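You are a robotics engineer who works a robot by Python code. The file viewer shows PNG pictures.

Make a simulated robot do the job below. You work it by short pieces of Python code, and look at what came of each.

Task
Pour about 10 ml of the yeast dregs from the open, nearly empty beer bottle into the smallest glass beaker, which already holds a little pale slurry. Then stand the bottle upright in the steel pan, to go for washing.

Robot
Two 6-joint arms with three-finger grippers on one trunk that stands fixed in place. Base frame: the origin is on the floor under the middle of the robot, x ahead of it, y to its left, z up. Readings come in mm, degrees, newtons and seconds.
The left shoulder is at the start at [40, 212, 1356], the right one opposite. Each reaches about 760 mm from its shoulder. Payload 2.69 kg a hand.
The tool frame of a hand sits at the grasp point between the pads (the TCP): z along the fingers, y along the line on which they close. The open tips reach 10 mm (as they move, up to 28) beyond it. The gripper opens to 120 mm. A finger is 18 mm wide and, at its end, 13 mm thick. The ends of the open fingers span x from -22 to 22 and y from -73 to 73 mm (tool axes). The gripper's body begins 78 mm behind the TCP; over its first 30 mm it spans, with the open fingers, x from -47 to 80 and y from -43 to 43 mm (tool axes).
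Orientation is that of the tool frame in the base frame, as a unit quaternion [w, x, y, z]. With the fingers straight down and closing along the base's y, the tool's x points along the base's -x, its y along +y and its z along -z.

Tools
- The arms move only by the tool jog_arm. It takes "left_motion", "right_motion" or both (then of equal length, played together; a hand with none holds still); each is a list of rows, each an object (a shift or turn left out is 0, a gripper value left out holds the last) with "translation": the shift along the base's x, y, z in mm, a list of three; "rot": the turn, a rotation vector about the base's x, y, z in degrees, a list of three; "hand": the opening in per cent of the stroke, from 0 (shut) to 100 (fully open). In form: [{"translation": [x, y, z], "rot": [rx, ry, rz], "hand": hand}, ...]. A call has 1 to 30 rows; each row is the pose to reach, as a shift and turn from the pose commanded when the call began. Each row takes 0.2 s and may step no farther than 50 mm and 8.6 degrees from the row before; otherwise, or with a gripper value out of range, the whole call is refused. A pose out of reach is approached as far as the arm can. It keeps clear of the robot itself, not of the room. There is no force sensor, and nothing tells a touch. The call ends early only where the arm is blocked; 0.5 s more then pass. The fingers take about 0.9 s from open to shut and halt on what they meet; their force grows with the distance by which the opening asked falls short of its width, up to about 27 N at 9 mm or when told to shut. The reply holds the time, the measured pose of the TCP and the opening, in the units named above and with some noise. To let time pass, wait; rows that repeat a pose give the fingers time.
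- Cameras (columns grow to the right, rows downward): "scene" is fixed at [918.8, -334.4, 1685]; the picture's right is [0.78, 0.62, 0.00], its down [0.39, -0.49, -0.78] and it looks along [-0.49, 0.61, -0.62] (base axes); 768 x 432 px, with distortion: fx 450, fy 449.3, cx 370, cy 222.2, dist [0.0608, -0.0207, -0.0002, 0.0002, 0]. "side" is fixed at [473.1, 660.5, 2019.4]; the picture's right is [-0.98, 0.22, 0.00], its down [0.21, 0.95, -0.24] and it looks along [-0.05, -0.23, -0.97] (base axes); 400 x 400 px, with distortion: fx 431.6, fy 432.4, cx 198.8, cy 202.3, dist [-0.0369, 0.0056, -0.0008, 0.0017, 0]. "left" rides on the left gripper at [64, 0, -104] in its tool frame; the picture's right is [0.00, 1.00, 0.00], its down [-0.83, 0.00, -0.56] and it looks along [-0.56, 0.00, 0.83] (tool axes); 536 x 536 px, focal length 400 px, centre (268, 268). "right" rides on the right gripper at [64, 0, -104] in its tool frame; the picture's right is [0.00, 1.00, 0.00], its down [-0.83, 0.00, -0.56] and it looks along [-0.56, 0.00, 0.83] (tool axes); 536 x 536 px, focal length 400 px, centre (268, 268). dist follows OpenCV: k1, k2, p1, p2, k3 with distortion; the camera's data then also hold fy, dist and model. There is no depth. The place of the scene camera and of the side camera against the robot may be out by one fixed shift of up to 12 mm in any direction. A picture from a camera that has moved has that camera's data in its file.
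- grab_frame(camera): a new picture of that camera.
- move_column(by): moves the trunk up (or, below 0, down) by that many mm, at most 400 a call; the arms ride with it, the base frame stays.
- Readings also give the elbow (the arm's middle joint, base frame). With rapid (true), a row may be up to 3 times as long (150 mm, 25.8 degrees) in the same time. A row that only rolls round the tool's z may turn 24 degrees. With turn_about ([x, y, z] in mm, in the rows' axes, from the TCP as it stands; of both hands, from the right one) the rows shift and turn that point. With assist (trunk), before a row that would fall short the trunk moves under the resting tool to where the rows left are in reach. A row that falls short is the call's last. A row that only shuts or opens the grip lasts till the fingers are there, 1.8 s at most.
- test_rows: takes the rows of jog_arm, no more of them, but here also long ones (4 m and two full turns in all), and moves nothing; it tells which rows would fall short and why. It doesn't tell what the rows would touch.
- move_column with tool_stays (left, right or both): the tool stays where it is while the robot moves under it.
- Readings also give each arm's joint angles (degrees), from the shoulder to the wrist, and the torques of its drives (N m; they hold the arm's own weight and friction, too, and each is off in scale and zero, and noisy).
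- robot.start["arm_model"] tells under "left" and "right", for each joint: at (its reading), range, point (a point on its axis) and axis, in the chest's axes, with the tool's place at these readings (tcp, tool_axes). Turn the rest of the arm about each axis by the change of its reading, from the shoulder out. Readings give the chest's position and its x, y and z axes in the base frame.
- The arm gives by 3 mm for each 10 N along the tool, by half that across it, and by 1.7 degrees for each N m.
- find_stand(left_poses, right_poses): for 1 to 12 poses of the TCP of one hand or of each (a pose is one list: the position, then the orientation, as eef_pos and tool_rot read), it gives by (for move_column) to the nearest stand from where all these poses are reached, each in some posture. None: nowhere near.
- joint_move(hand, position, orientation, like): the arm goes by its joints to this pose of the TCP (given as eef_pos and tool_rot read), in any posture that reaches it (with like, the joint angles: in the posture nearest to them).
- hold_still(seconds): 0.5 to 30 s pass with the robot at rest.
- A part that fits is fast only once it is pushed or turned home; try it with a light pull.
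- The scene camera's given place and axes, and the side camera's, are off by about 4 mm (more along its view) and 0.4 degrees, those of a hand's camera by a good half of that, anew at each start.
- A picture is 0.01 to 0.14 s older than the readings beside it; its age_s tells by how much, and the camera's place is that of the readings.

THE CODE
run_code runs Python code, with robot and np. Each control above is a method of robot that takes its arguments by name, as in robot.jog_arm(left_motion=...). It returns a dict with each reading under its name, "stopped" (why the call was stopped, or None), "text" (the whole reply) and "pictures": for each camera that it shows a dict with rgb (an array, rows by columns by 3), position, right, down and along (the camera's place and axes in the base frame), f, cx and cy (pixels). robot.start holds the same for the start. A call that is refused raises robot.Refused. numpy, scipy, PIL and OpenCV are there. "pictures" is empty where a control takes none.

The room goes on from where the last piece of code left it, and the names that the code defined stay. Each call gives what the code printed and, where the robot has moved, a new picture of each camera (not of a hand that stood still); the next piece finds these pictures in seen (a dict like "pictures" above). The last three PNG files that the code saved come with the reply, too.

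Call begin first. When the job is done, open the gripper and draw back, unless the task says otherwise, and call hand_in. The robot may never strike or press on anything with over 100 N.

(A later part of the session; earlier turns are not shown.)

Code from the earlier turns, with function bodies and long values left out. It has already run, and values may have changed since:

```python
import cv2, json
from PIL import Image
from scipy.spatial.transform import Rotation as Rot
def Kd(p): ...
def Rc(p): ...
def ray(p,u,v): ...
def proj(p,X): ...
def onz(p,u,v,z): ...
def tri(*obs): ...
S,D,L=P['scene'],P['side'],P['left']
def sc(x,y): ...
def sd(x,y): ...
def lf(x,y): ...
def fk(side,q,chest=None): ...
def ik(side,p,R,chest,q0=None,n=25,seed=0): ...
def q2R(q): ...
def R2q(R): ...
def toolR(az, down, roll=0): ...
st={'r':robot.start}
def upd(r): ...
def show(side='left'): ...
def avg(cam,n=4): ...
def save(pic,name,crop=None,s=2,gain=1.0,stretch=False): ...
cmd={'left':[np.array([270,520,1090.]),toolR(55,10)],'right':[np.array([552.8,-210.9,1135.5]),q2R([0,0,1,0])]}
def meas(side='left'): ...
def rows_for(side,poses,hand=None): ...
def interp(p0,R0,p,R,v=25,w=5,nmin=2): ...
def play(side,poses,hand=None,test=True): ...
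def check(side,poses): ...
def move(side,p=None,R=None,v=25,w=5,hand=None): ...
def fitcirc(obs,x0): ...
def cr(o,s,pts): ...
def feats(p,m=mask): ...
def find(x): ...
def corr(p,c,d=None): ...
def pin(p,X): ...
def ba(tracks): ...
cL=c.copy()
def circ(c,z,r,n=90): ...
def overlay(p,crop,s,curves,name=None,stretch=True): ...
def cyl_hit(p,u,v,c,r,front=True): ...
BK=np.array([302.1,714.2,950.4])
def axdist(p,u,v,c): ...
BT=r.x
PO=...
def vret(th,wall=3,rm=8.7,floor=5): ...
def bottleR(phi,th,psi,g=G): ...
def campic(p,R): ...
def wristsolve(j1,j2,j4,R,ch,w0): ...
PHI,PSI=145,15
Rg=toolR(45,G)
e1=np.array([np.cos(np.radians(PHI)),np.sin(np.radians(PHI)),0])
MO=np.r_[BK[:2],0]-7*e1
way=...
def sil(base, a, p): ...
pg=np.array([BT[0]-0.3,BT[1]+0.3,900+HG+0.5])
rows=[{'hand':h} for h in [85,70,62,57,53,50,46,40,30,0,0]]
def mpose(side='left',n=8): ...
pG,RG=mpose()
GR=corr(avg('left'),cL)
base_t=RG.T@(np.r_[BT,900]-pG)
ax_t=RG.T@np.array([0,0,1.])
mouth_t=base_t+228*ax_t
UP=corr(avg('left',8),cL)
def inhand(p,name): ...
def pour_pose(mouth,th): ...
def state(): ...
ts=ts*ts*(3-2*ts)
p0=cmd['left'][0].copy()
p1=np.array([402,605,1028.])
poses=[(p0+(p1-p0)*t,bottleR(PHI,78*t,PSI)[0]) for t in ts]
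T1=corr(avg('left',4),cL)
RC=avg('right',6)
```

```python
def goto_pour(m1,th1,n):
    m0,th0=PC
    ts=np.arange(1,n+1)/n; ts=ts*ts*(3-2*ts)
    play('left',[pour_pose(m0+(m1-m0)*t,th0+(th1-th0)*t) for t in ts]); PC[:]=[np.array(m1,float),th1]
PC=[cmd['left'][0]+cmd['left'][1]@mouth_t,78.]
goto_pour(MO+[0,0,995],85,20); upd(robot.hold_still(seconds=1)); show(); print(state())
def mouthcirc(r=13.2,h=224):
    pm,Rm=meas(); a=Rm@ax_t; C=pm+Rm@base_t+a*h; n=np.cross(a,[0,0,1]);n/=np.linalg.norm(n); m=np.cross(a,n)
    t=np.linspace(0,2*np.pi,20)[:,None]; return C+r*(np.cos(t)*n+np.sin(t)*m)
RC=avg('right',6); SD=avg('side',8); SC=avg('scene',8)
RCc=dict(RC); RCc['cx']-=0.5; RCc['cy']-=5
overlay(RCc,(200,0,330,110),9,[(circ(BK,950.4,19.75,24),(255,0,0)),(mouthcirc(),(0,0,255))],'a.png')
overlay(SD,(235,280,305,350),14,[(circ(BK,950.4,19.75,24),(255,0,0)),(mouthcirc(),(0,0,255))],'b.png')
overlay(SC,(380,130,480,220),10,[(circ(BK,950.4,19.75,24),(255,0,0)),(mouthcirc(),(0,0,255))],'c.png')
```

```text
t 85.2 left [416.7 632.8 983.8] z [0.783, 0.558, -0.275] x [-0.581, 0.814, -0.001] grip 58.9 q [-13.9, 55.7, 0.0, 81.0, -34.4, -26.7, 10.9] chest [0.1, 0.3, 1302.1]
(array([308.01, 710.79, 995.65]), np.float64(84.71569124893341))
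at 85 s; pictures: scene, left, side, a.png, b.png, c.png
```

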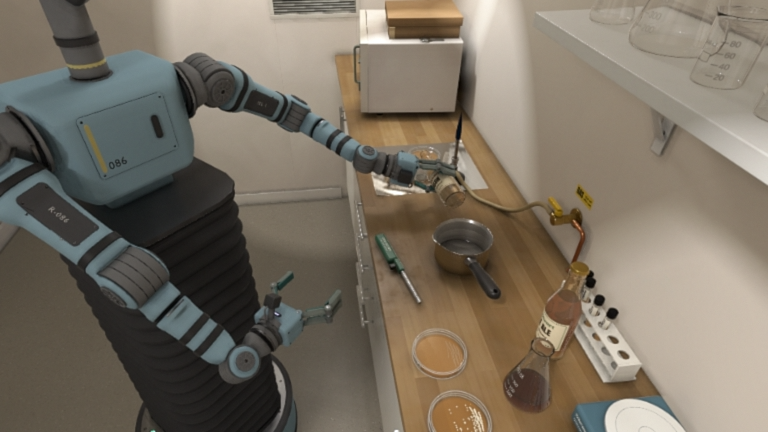

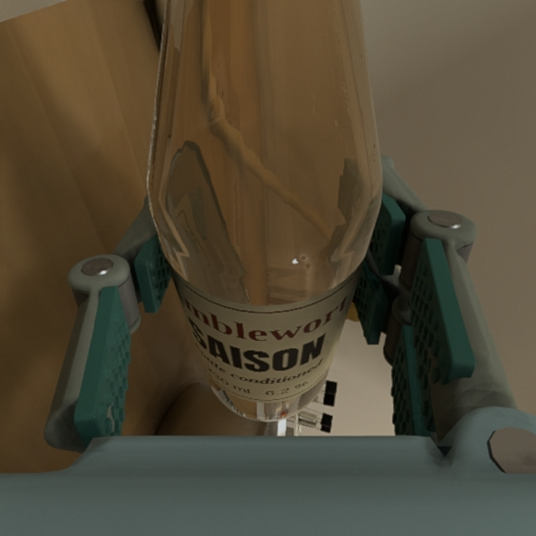

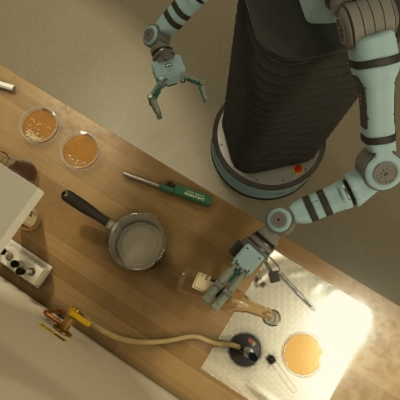

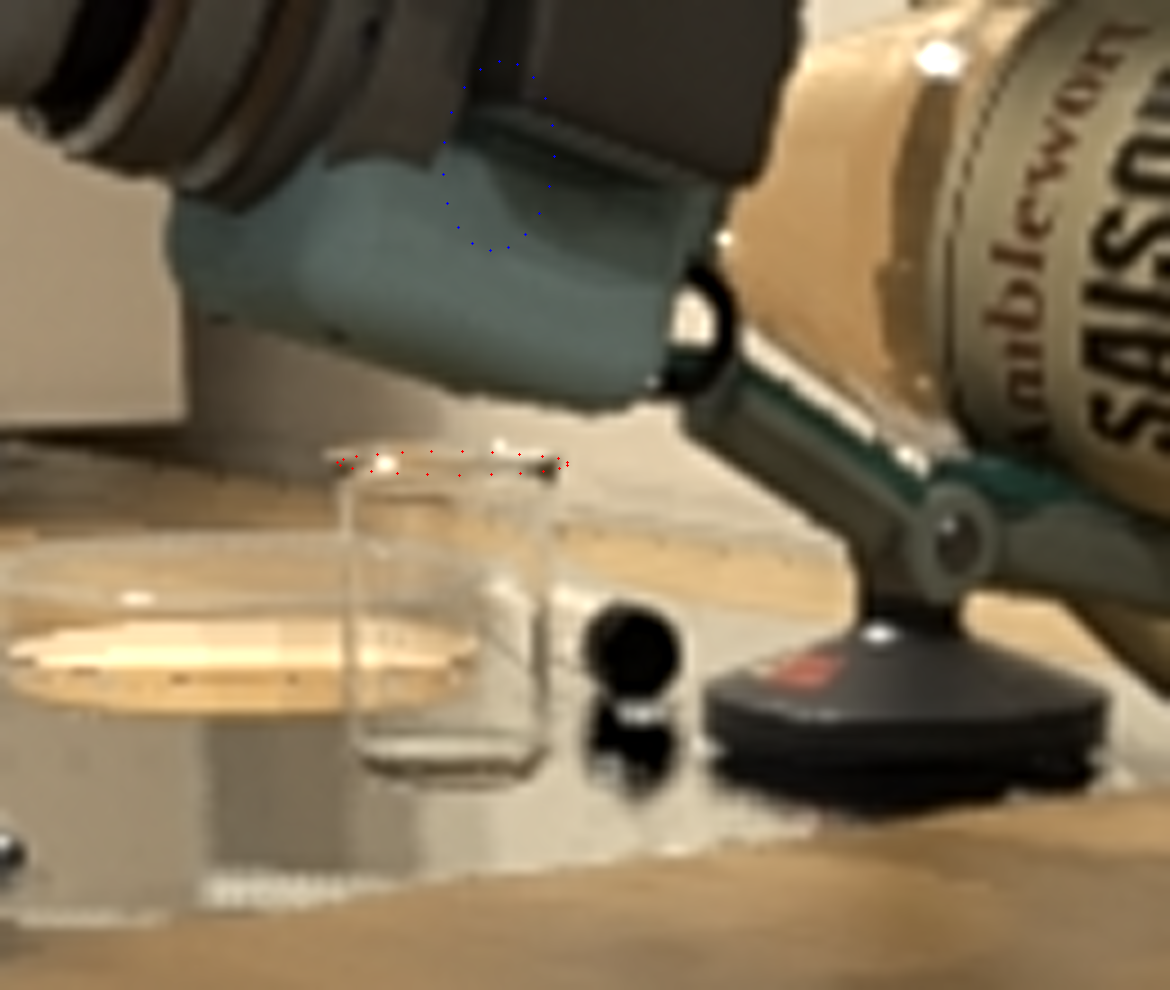

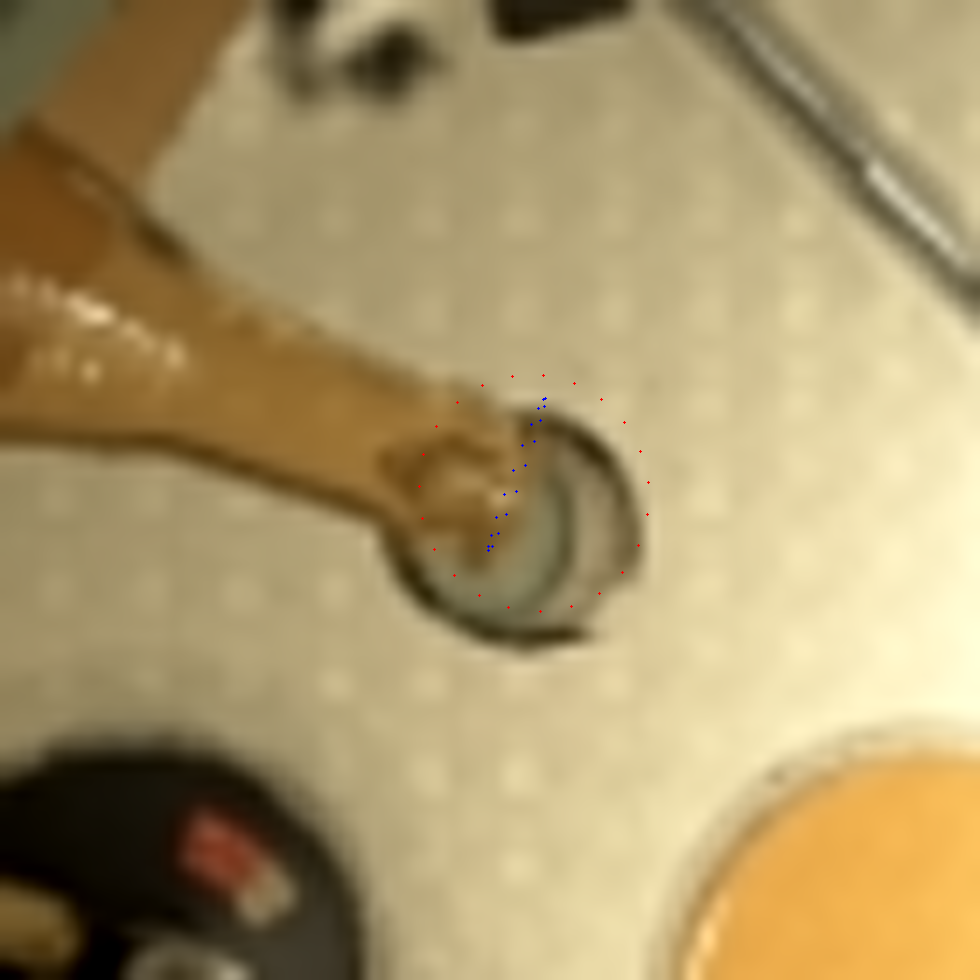

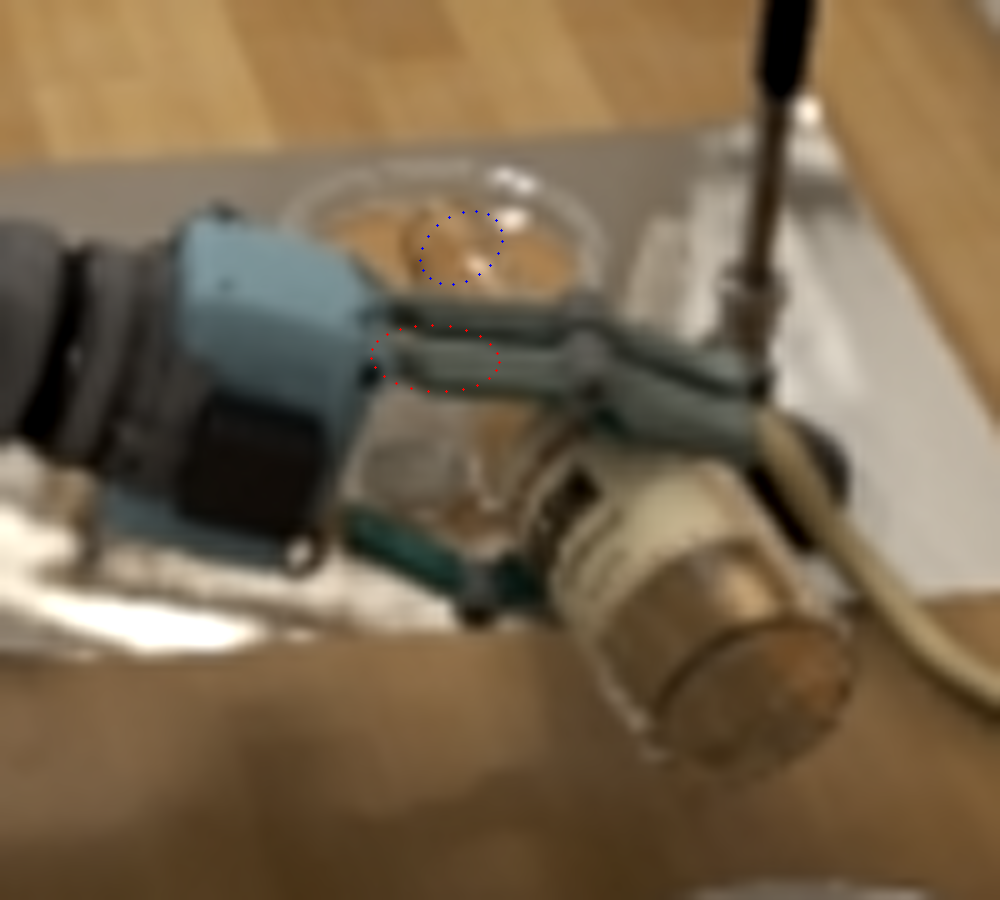

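```python
pn=np.array([362,108,897.]); Rn=toolR(96,-2)
t=check('right',interp(*cmd['right'],pn,Rn,v=15)); print(t)
if t.startswith('every'):
    move('right',pn,Rn,v=15); upd(robot.hold_still(seconds=1)); show('right')
RC=avg('right',6); RCc=dict(RC); RCc['cx']-=0.5; RCc['cy']-=5
overlay(RCc,(200,0,330,100),9,[(circ(BK,950.4,19.75,24),(255,0,0)),(mouthcirc(),(0,0,255))],'a.png')
SD=avg('side',12)
def allcirc(hs):
    return np.vstack([mouthcirc(np.interp(h,PO[:,0],PO[:,1]),h) for h in hs])
SDc=dict(SD); SDc['cx']+=-15/14; SDc['cy']+=37/14
pm,Rm=meas()
overlay(SDc,(170,255,300,375),9,[(circ(BK,950.4,19.75,24),(255,0,0)),(sil(pm+Rm@base_t,Rm@ax_t,SDc),(0,0,255)),(circ([379.6,776],1036.7,7,12),(255,255,0))],'b.png')
Dc=dict(D); Dc['cx']+=-15/14; Dc['cy']+=37/14
overlay(Dc,(180,260,300,375),9,[(circ(BK,950.4,19.75,24),(255,0,0)),(circ(BT,1124,13.2,16),(0,0,255)),(circ(BT,1015,30.5,24),(0,0,255)),(circ([379.6,776],1036.7,7,12),(255,255,0))],'c.png')
```

```text
right hand would fall short: row 3, 4, 5, 6, 7 (row 3: the arm is stretched; short by 7.0 mm and 0.0 degrees; no clear posture reaches the last pose from here; with assist the robot looks for a place from which the rows are in reach)
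at 85 s; pictures: scene, side, a.png, b.png, c.png
```

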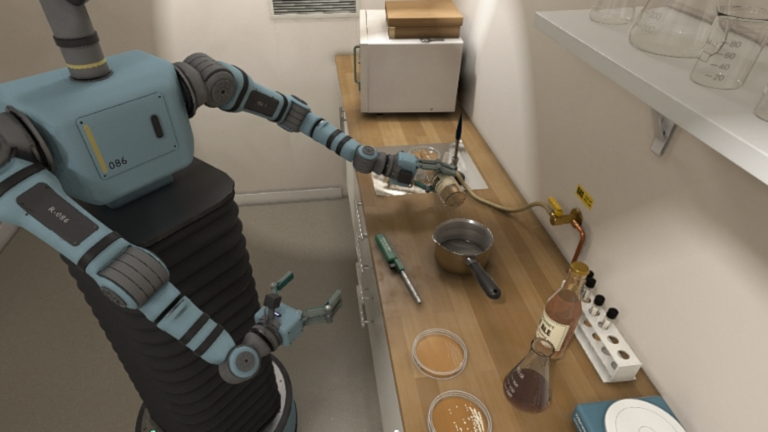

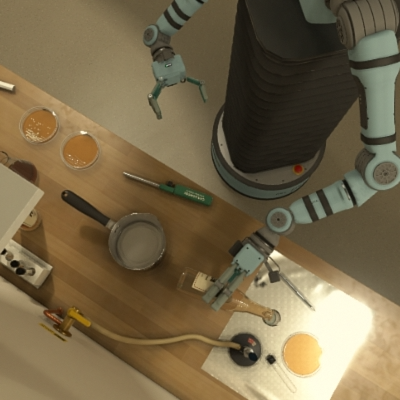

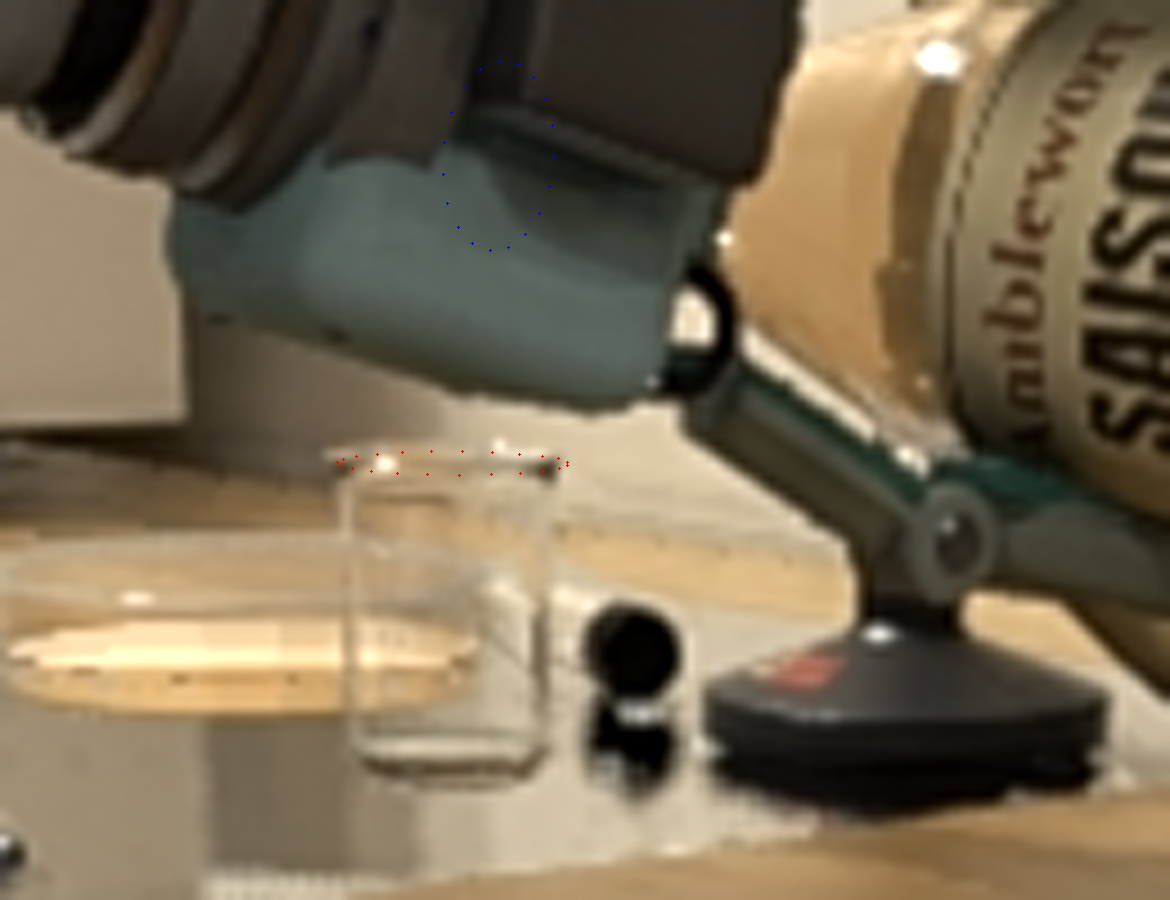

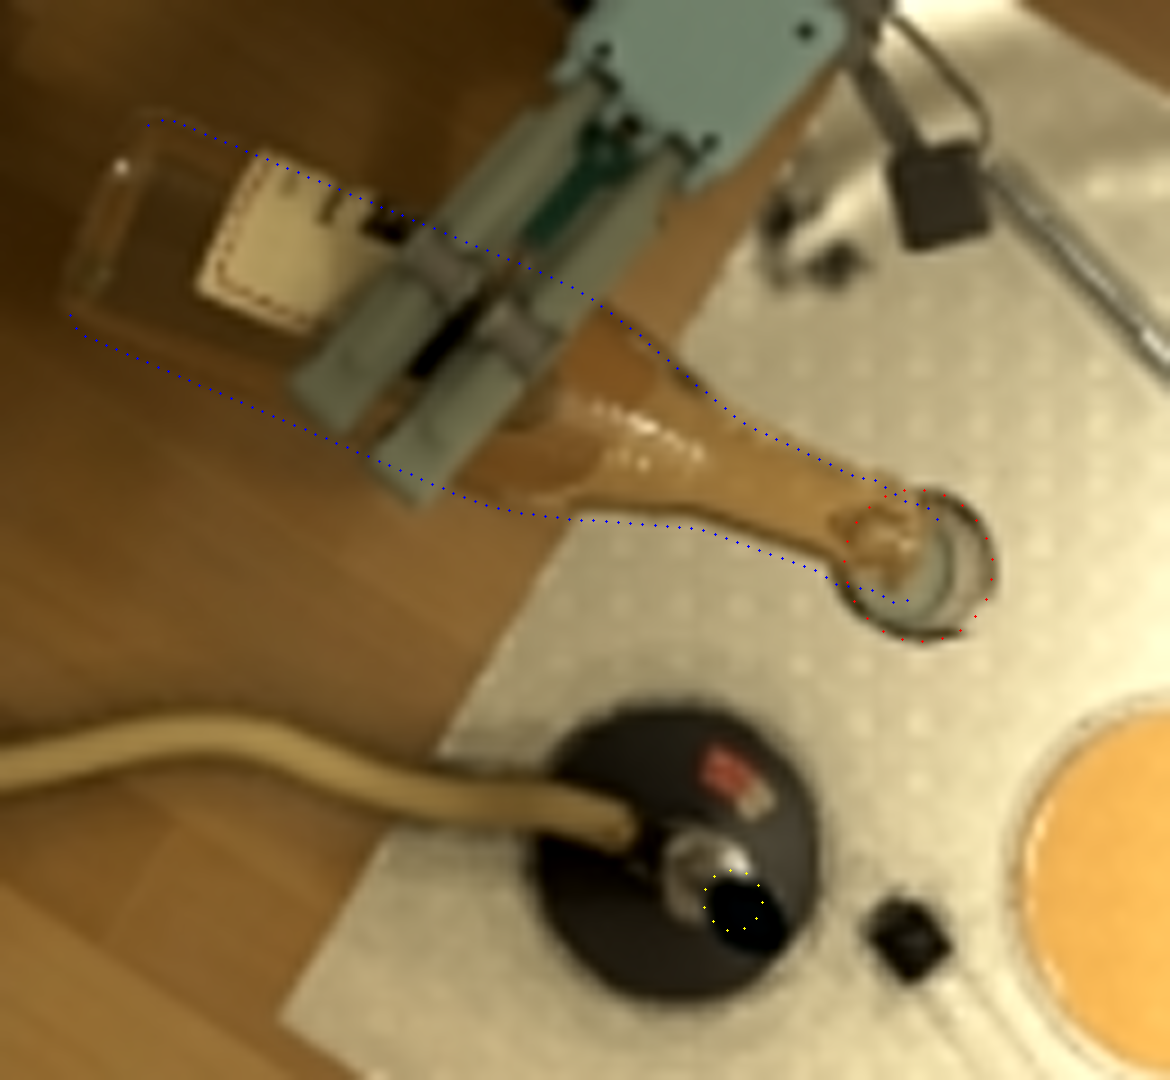

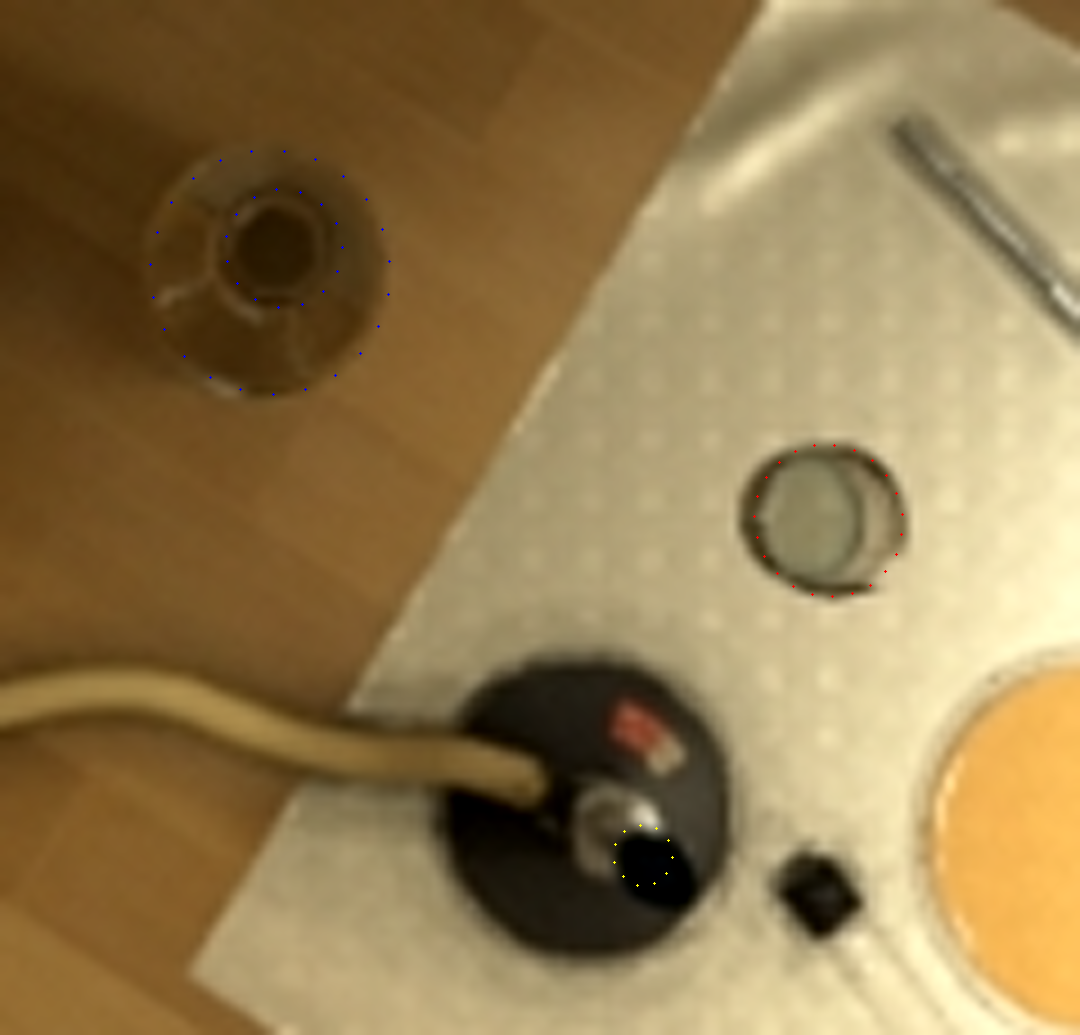

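```python
Rn=toolR(96,-2)
for j1,j2,j4 in [(35,-12,12),(33,-11,12),(35,-10,12),(33,-9,14)]:
    q=wristsolve(j1,j2,j4,Rn,1302,(90,-85,45)); pn=fk('right',q,1302)[0]
    t=check('right',interp(*cmd['right'],pn,Rn,v=15)); print(pn,t[:150])
    if t.startswith('every'):
        move('right',pn,Rn,v=15); upd(robot.hold_still(seconds=1)); show('right'); break
RC=avg('right',6); RCc=dict(RC); RCc['cx']-=0.5; RCc['cy']-=5
overlay(RCc,(200,0,330,100),9,[(circ(BK,950.4,19.75,24),(255,0,0)),(mouthcirc(),(0,0,255))],'a.png')
for psi in [15,22,28]:
    for th in [88,96,103]:
        R,a,dn=bottleR(PHI,th,psi); q,e=ik('left',MO+[0,0,973]-R@mouth_t,R,1302,st['r']['left_joint angles']); print(psi,th,q.round(0),round(e,1))
```

```text
[357.33 118.24 912.01] every row is in reach
t 87.8 right [356.5 118.1 912. ] z [-0.111, 0.994, 0.025] x [0.008, -0.025, 1.0] grip 119.9 q [36.7, -12.0, 0.0, 8.9, 84.9, -83.8, 46.7] chest [0.1, 0.3, 1302.1]
15 88 [-11.  52.   0.  76. -44. -23.  19.] 0.0
15 96 [-14.  55.   0.  78. -51. -23.  36.] 0.0
15 103 [-17.  57.   0.  79. -58. -25.  52.] 0.0
22 88 [-13.  56.   0.  79. -20. -24.   3.] 0.0
22 96 [-16.  60.   0.  81. -30. -22.  24.] 0.0
22 103 [-20.  63.   0.  82. -42. -22.  46.] 0.0
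28 88 [-13.  60.   0.  80.  -1. -25. -10.] 0.0
28 96 [-18.  64.   0.  82. -11. -21.  13.] 0.0
28 103 [-23.  68.   0.  82. -28. -19.  41.] 0.0
at 88 s; pictures: scene, right, side, a.png
```

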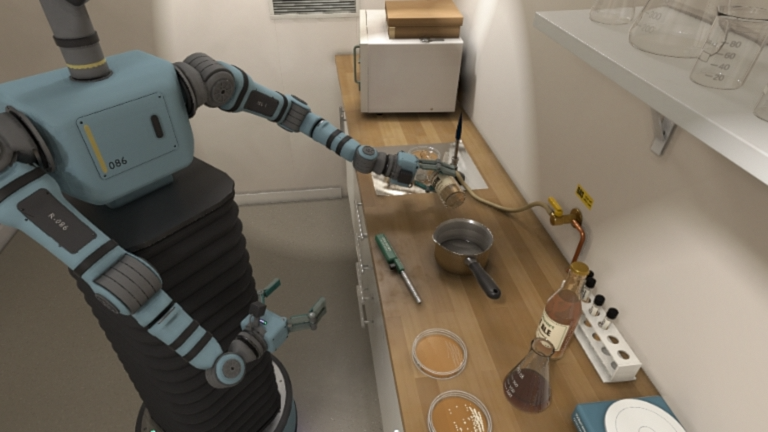

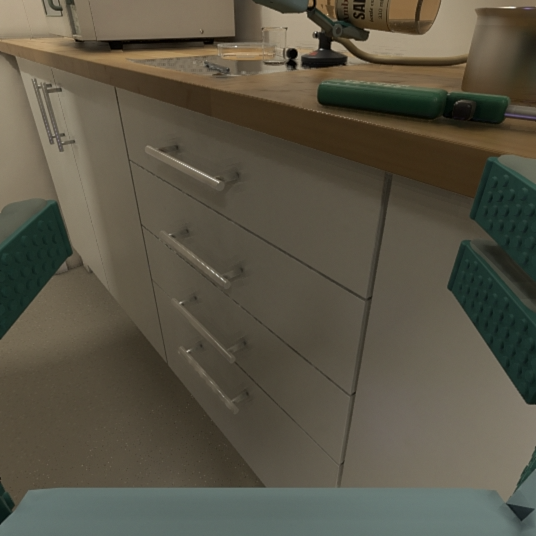

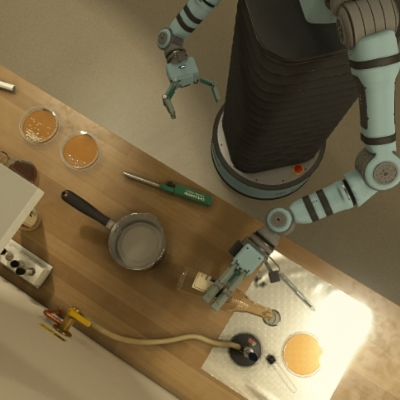

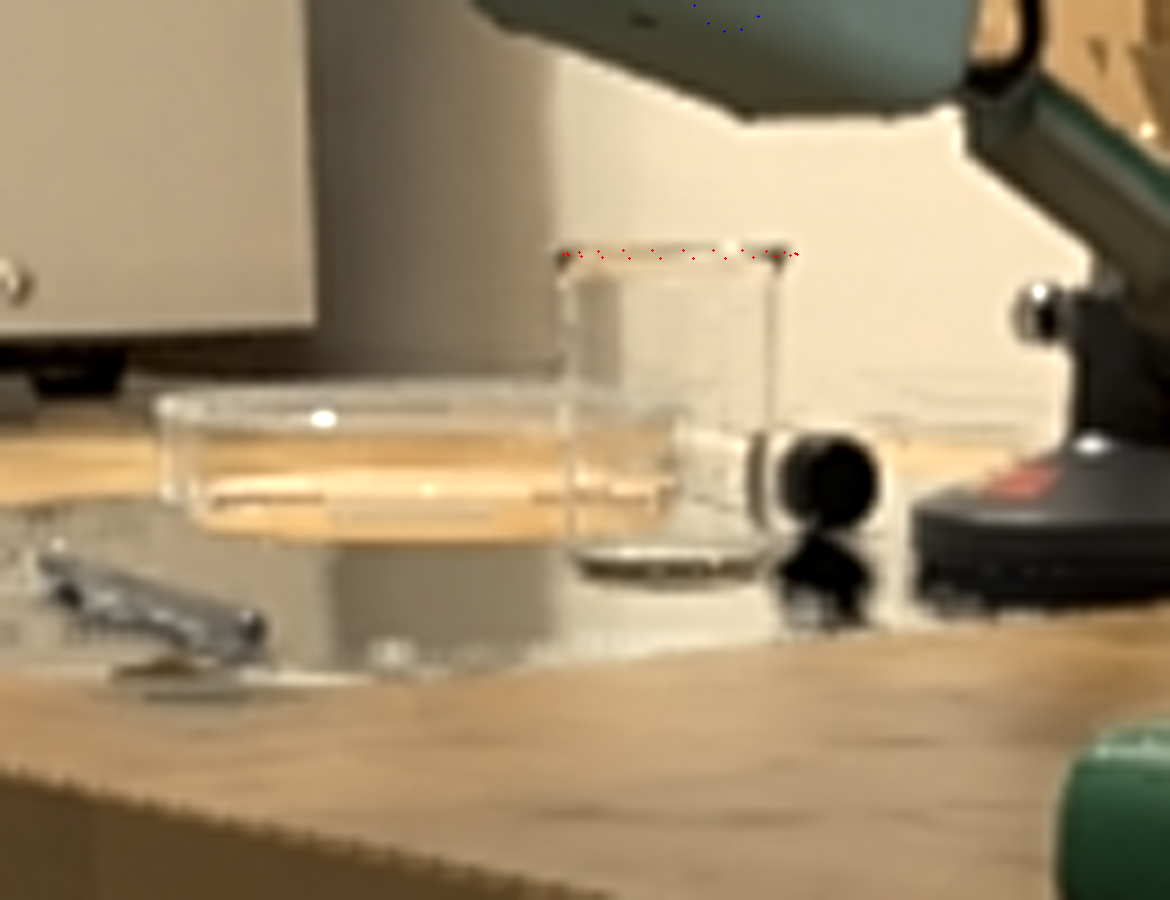

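```python
b0=np.array([np.sin(np.radians(PHI)),-np.cos(np.radians(PHI)),0])
MO=np.r_[BK[:2],0]-6*e1+2.3*b0
ts=np.linspace(0,1,16)[1:]; ts=ts*ts*(3-2*ts); poses=[]
m0=PC[0].copy(); m1=MO+[0,0,990]
for t in ts:
    PSI=15+12*t; poses.append(pour_pose(m0+(m1-m0)*t,85+2*t))
print(check('left',poses)); play('left',poses); PC[:]=[m1,87.]
goto_pour(MO+[0,0,974],90,20); upd(robot.hold_still(seconds=1.5)); show(); print(state())
def look3():
    RC=avg('right',4); RCc=dict(RC); RCc['cx']-=1.3; RCc['cy']-=5
    overlay(RCc,(240,0,320,75),12,[(circ(BK,950.4,19.75,12),(255,0,0)),(mouthcirc(),(0,0,255))],'a.png')
    SD=avg('side',6); SDc=dict(SD); SDc['cx']+=-20/14; SDc['cy']+=37/14
    overlay(SDc,(225,280,295,340),14,[(circ(BK,950.4,19.75,12),(255,0,0)),(mouthcirc(),(0,0,255))],'b.png')
    return RC
R0=look3()
```

```text
every row is in reach
t 96.5 left [417.3 634.2 974.1] z [0.762, 0.486, -0.428] x [-0.593, 0.79, -0.157] grip 58.9 q [-14.1, 60.9, 0.0, 80.8, -5.3, -23.4, -2.3] chest [0.1, 0.3, 1302.1]
(array([308.06, 712.32, 973.12]), np.float64(90.12275187918985))
at 97 s; pictures: scene, left, side, a.png, b.png
```

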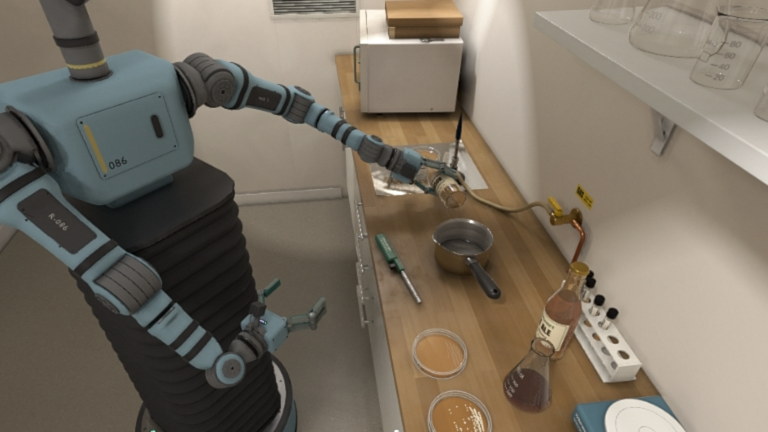

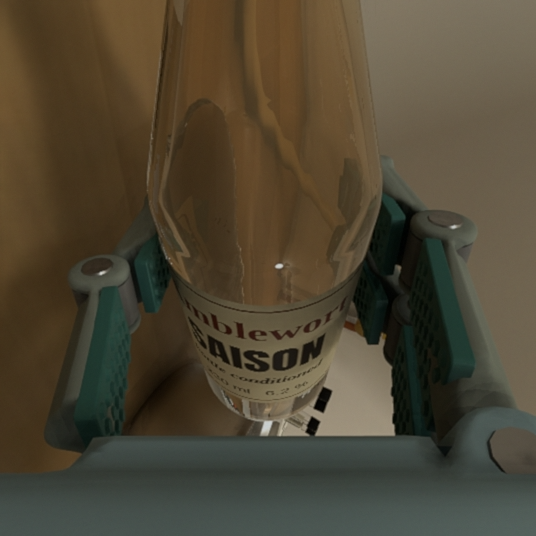

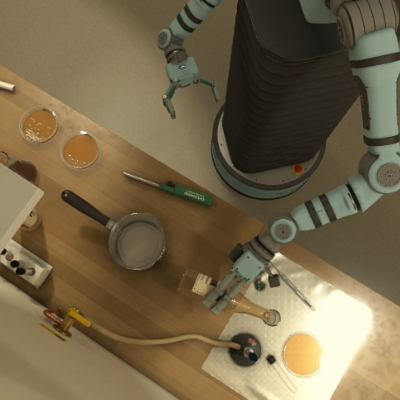

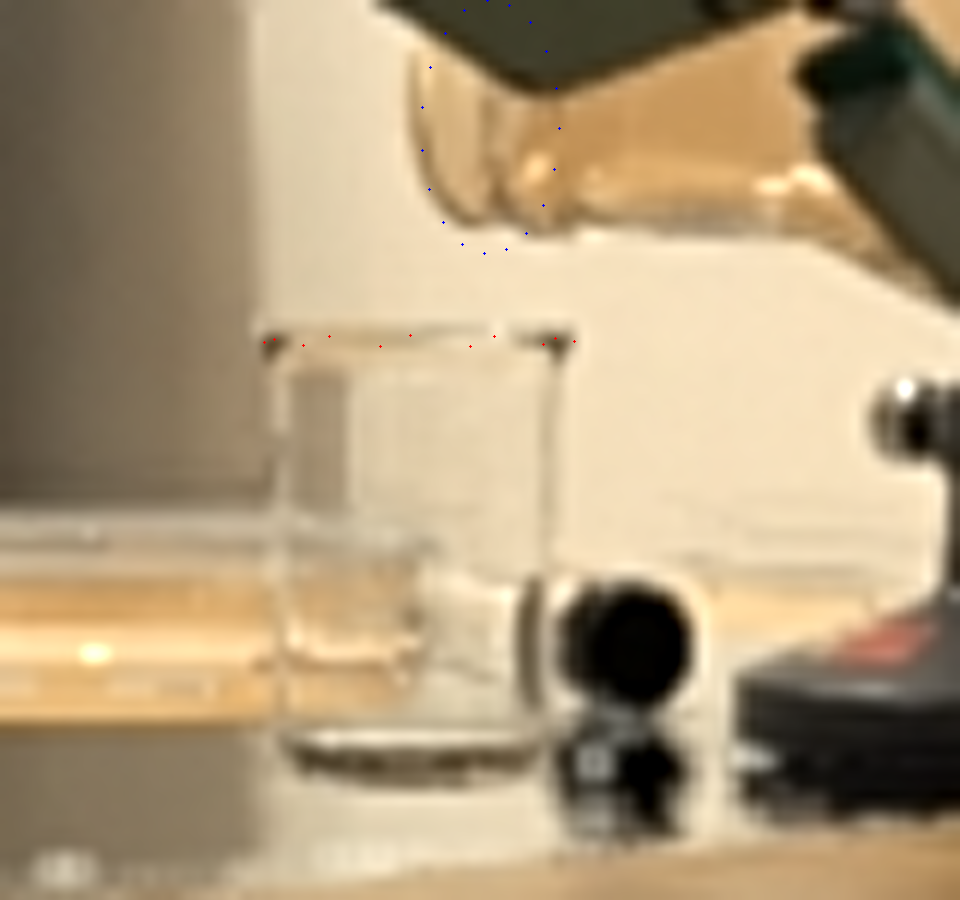

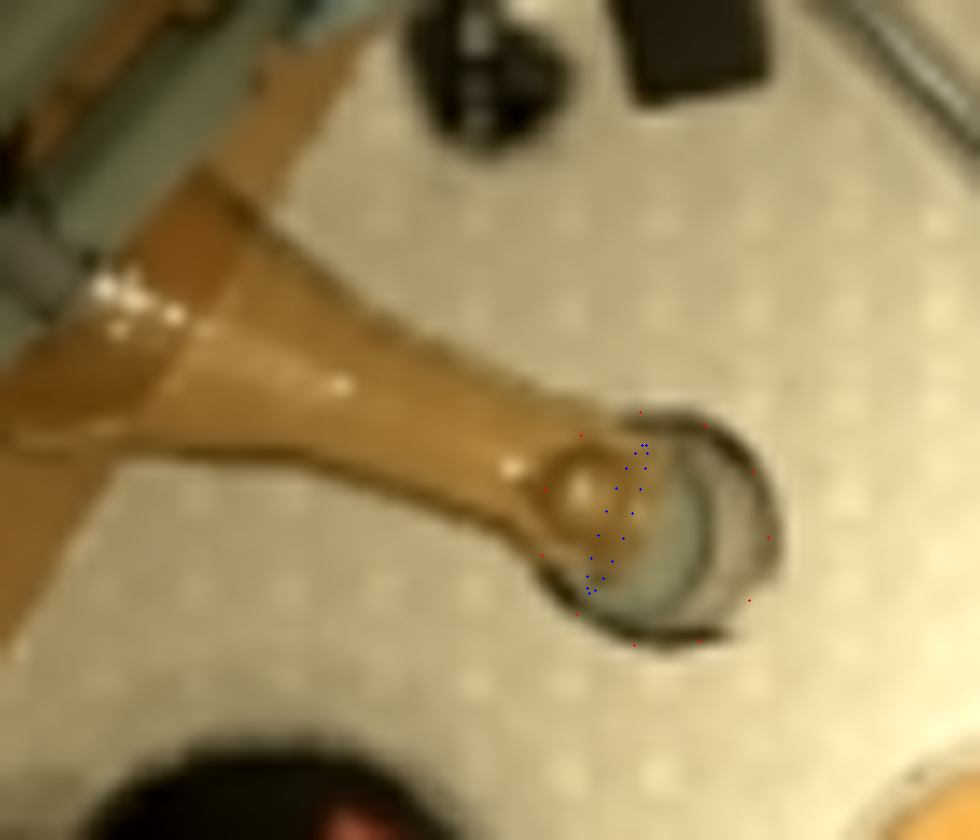

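```python
ZM=970
goto_pour(MO+[0,0,ZM],91.5,8); upd(robot.hold_still(seconds=1.5))
REF=avg('right',8)
def norm(im):
    g=im.astype(float).mean(2); return g/g[5:30,205:228].mean()
def prof(im): return norm(im)[20:72,269:281].mean(1)
P0=prof(REF['rgb']); print(P0[34:].round(2))
LOG=[]
def sample(n=2):
    p=avg('right',n); th=state()[1]; pr_=prof(p['rgb']); LOG.append((st['r']['clock'],PC[1],th,p['rgb'].astype(np.uint8),pr_)); return pr_
def tilt(th,n=2):
    goto_pour(MO+[0,0,ZM],th,n)
def montage(items,name='a.png',s=7,crop=(255,5,298,70),cols=5):
    ims=[]
    for t,c_,th,im,_ in items:
        x=cv2.resize(im[crop[1]:crop[3],crop[0]:crop[2]],None,fx=s,fy=s,interpolation=cv2.INTER_CUBIC)
        x=np.clip(x*1.3,0,255).astype(np.uint8); cv2.putText(x,'%.1f %.2f/%.2f'%(t,c_,th),(4,16),0,0.55,(255,0,0),1); ims.append(x)
    while len(ims)%cols: ims.append(np.zeros_like(ims[0]))
    Image.fromarray(np.vstack([np.hstack(ims[i:i+cols]) for i in range(0,len(ims),cols)])).save(name)
flow=False
for th in [92,92.5,93,93.4,93.8,94.1,94.4,94.7,95.0]:
    tilt(th)
    for k in range(2):
        upd(robot.hold_still(seconds=0.6)); pr_=sample(); dv=np.abs(pr_-P0)[34:46].max()
        print(st['r']['clock'],th,round(state()[1],2),state()[0],round(dv,3))
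        if dv>0.08: flow=True;break
    if flow: break
LV=avg('left',2); SD=avg('side',2)
tilt(PC[1]-2.5,3); upd(robot.hold_still(seconds=1.5)); sample(4)
montage(LOG[-10:]); save(LV,'b.png',None,2,gain=1.5); save(SD,'c.png',(200,265,295,340),10,stretch=True)
```

```text
[1.17 1.05 1.12 1.16 1.17 1.16 1.1  1.36 0.77 0.48 0.63 0.88 1.33 1.33 1.3  1.3  1.35 1.36]
100.9 92 92.04 [308.08 712.21 969.83] 0.035
101.5 92 92.04 [308.08 712.21 969.83] 0.014
102.8 92.5 92.45 [307.83 713.02 970.86] 0.01
103.4 92.5 92.45 [307.83 713.02 970.86] 0.033
104.7 93 92.93 [308.16 712.85 969.34] 0.025
105.4 93 92.93 [308.16 712.85 969.34] 0.05
106.7 93.4 93.63 [307.63 712.02 968.8 ] 0.023
107.4 93.4 93.63 [307.63 712.02 968.7 ] 0.028
108.5 93.8 93.63 [307.23 712.92 970.2 ] 0.025
109.2 93.8 93.63 [307.23 712.92 970.2 ] 0.007
110.6 94.1 93.97 [308.12 711.61 970.42] 0.027
111.2 94.1 93.99 [308.1  711.58 970.38] 0.024
112.3 94.4 94.51 [308.83 711.76 969.46] 0.026
113.0 94.4 94.68 [308.8  711.65 969.05] 0.046
114.2 94.7 94.57 [307.12 710.39 971.01] 0.026
115.0 94.7 94.49 [307.38 710.77 971.21] 0.014
116.1 95.0 95.07 [308.34 712.04 969.95] 0.022
116.8 95.0 95.07 [308.24 712.04 969.85] 0.047
at 119 s; pictures: scene, side, a.png, b.png, c.png
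```

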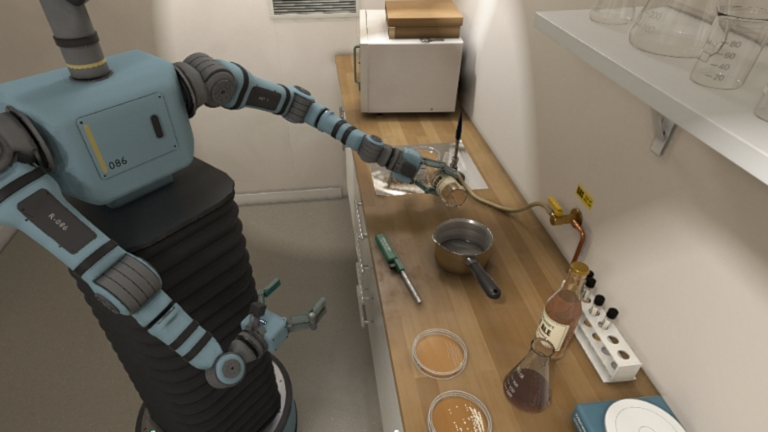

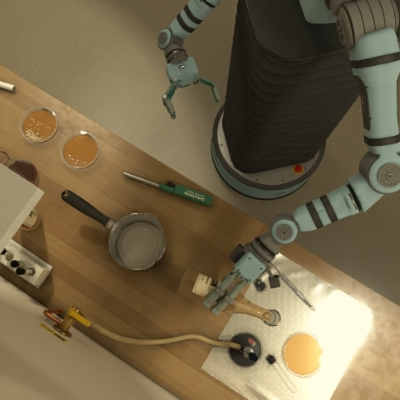

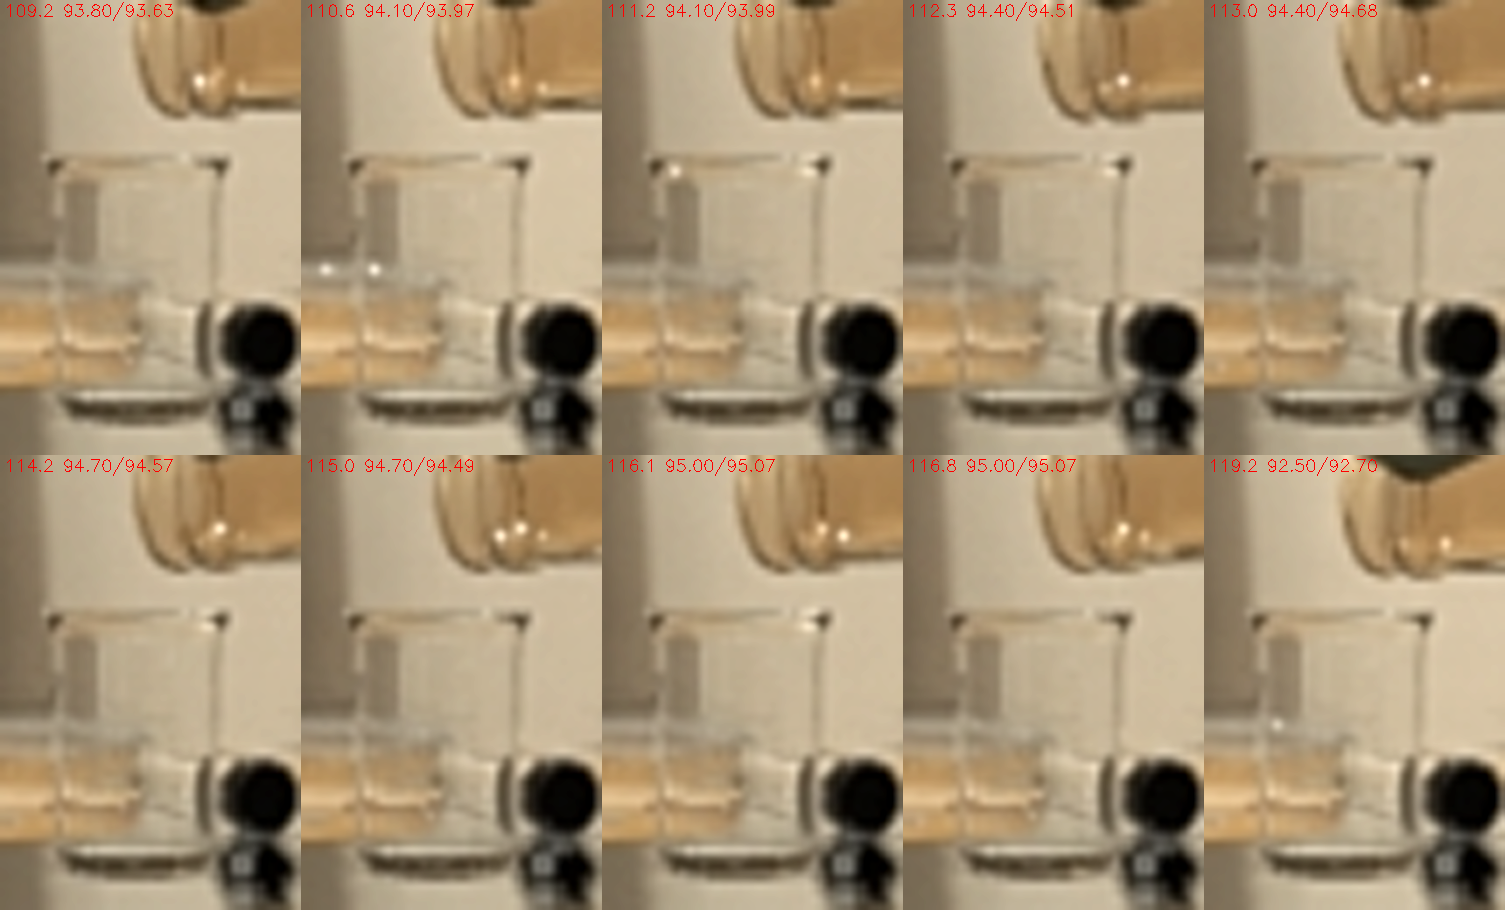

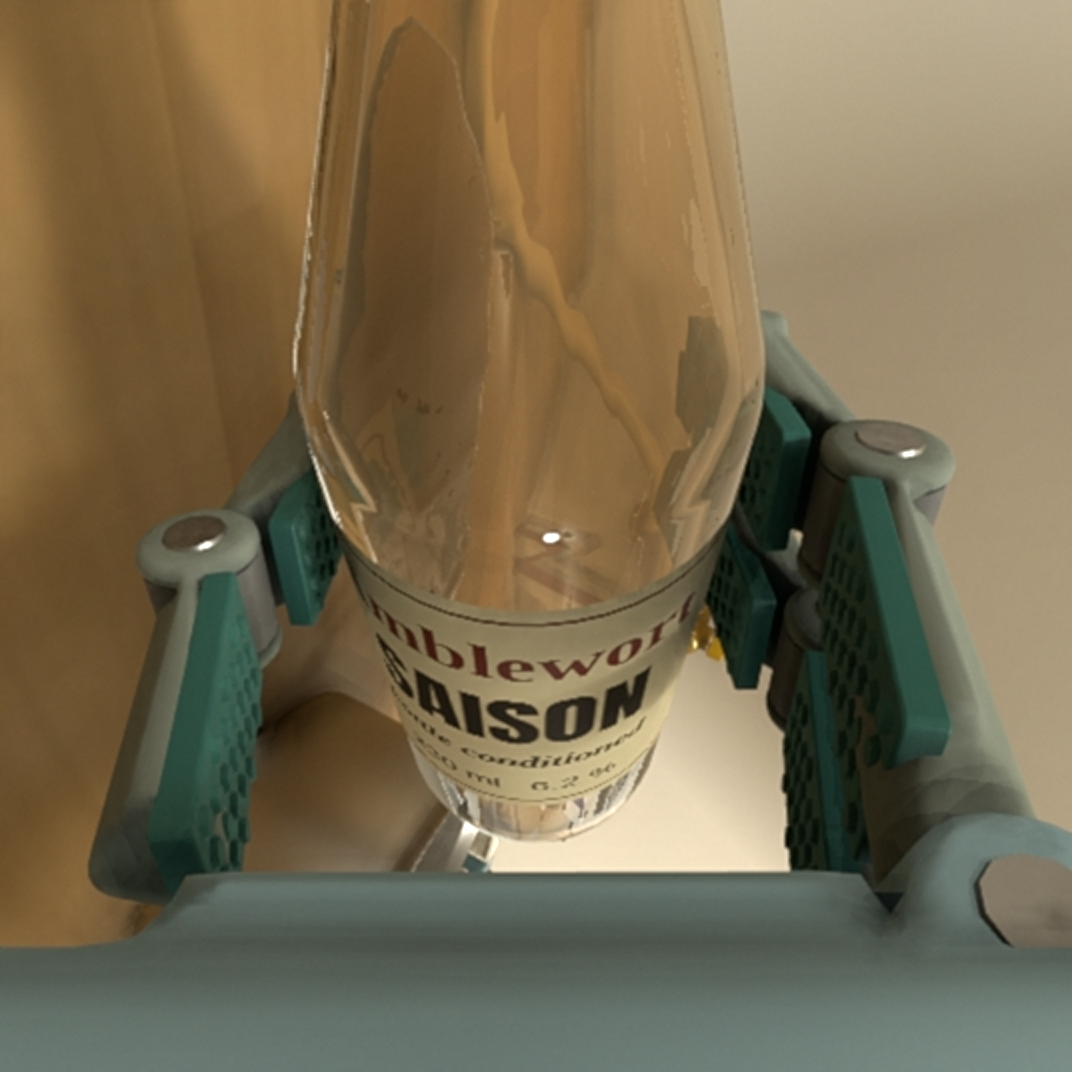

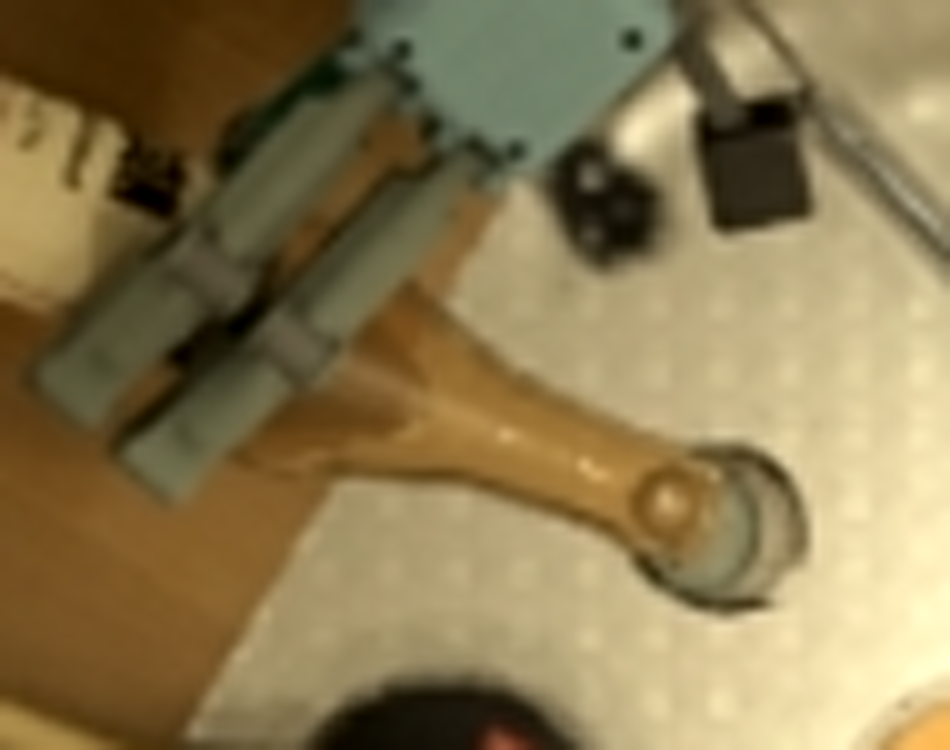

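```python
tilt(94.8,8); upd(robot.hold_still(seconds=1))
flow=False
for th in np.arange(95.25,98.6,0.25):
    tilt(th)
    for k in range(2):
        upd(robot.hold_still(seconds=0.6)); pr_=sample(); dv=np.abs(pr_-P0)[34:46].max()
        print(st['r']['clock'],th,round(state()[1],2),state()[0],round(dv,3))
        if dv>0.1: flow=True;break
    if flow: break
LV=avg('left',1); SD=avg('side',2)
TH=PC[1]
tilt(PC[1]-2.5,3); upd(robot.hold_still(seconds=1.5)); print(sample(4)[34:].round(2))
montage(LOG[-10:]); save(LV,'b.png',None,2,gain=1.5); save(SD,'c.png',(200,265,295,340),10,stretch=True)
```

```text
123.8 95.25 95.24 [308.2  711.73 970.83] 0.045
124.6 95.25 95.24 [308.2  711.63 970.73] 0.034
125.6 95.5 95.46 [306.3  712.48 970.15] 0.015
126.3 95.5 95.46 [306.3  712.48 970.15] 0.052
127.7 95.75 96.0 [308.73 712.97 969.58] 0.009
128.4 95.75 96.0 [308.73 712.97 969.58] 0.025
129.5 96.0 96.0 [308.73 712.97 969.58] 0.027
130.1 96.0 96.0 [308.73 712.97 969.58] 0.015
131.3 96.25 96.35 [307.42 711.5  969.96] 0.046
132.0 96.25 96.35 [307.42 711.5  969.86] 0.05
133.0 96.5 96.35 [307.42 711.5  969.96] 0.013
133.6 96.5 96.35 [307.42 711.5  969.96] 0.02
134.9 96.75 96.89 [306.79 711.84 970.8 ] 0.024
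135.6 96.75 96.87 [306.65 711.79 970.85] 0.094
136.7 97.0 96.87 [306.65 711.79 970.85] 0.085
137.3 97.0 96.87 [306.65 711.79 970.85] 0.082
138.6 97.25 97.39 [305.9  711.6  969.05] 0.921
[1.18 1.05 1.12 1.16 1.1  1.18 1.26 0.64 0.39 0.56 0.62 0.89 1.33 1.33 1.3  1.3  1.36 1.37]
at 141 s; pictures: scene, left, side, a.png, b.png, c.png
```

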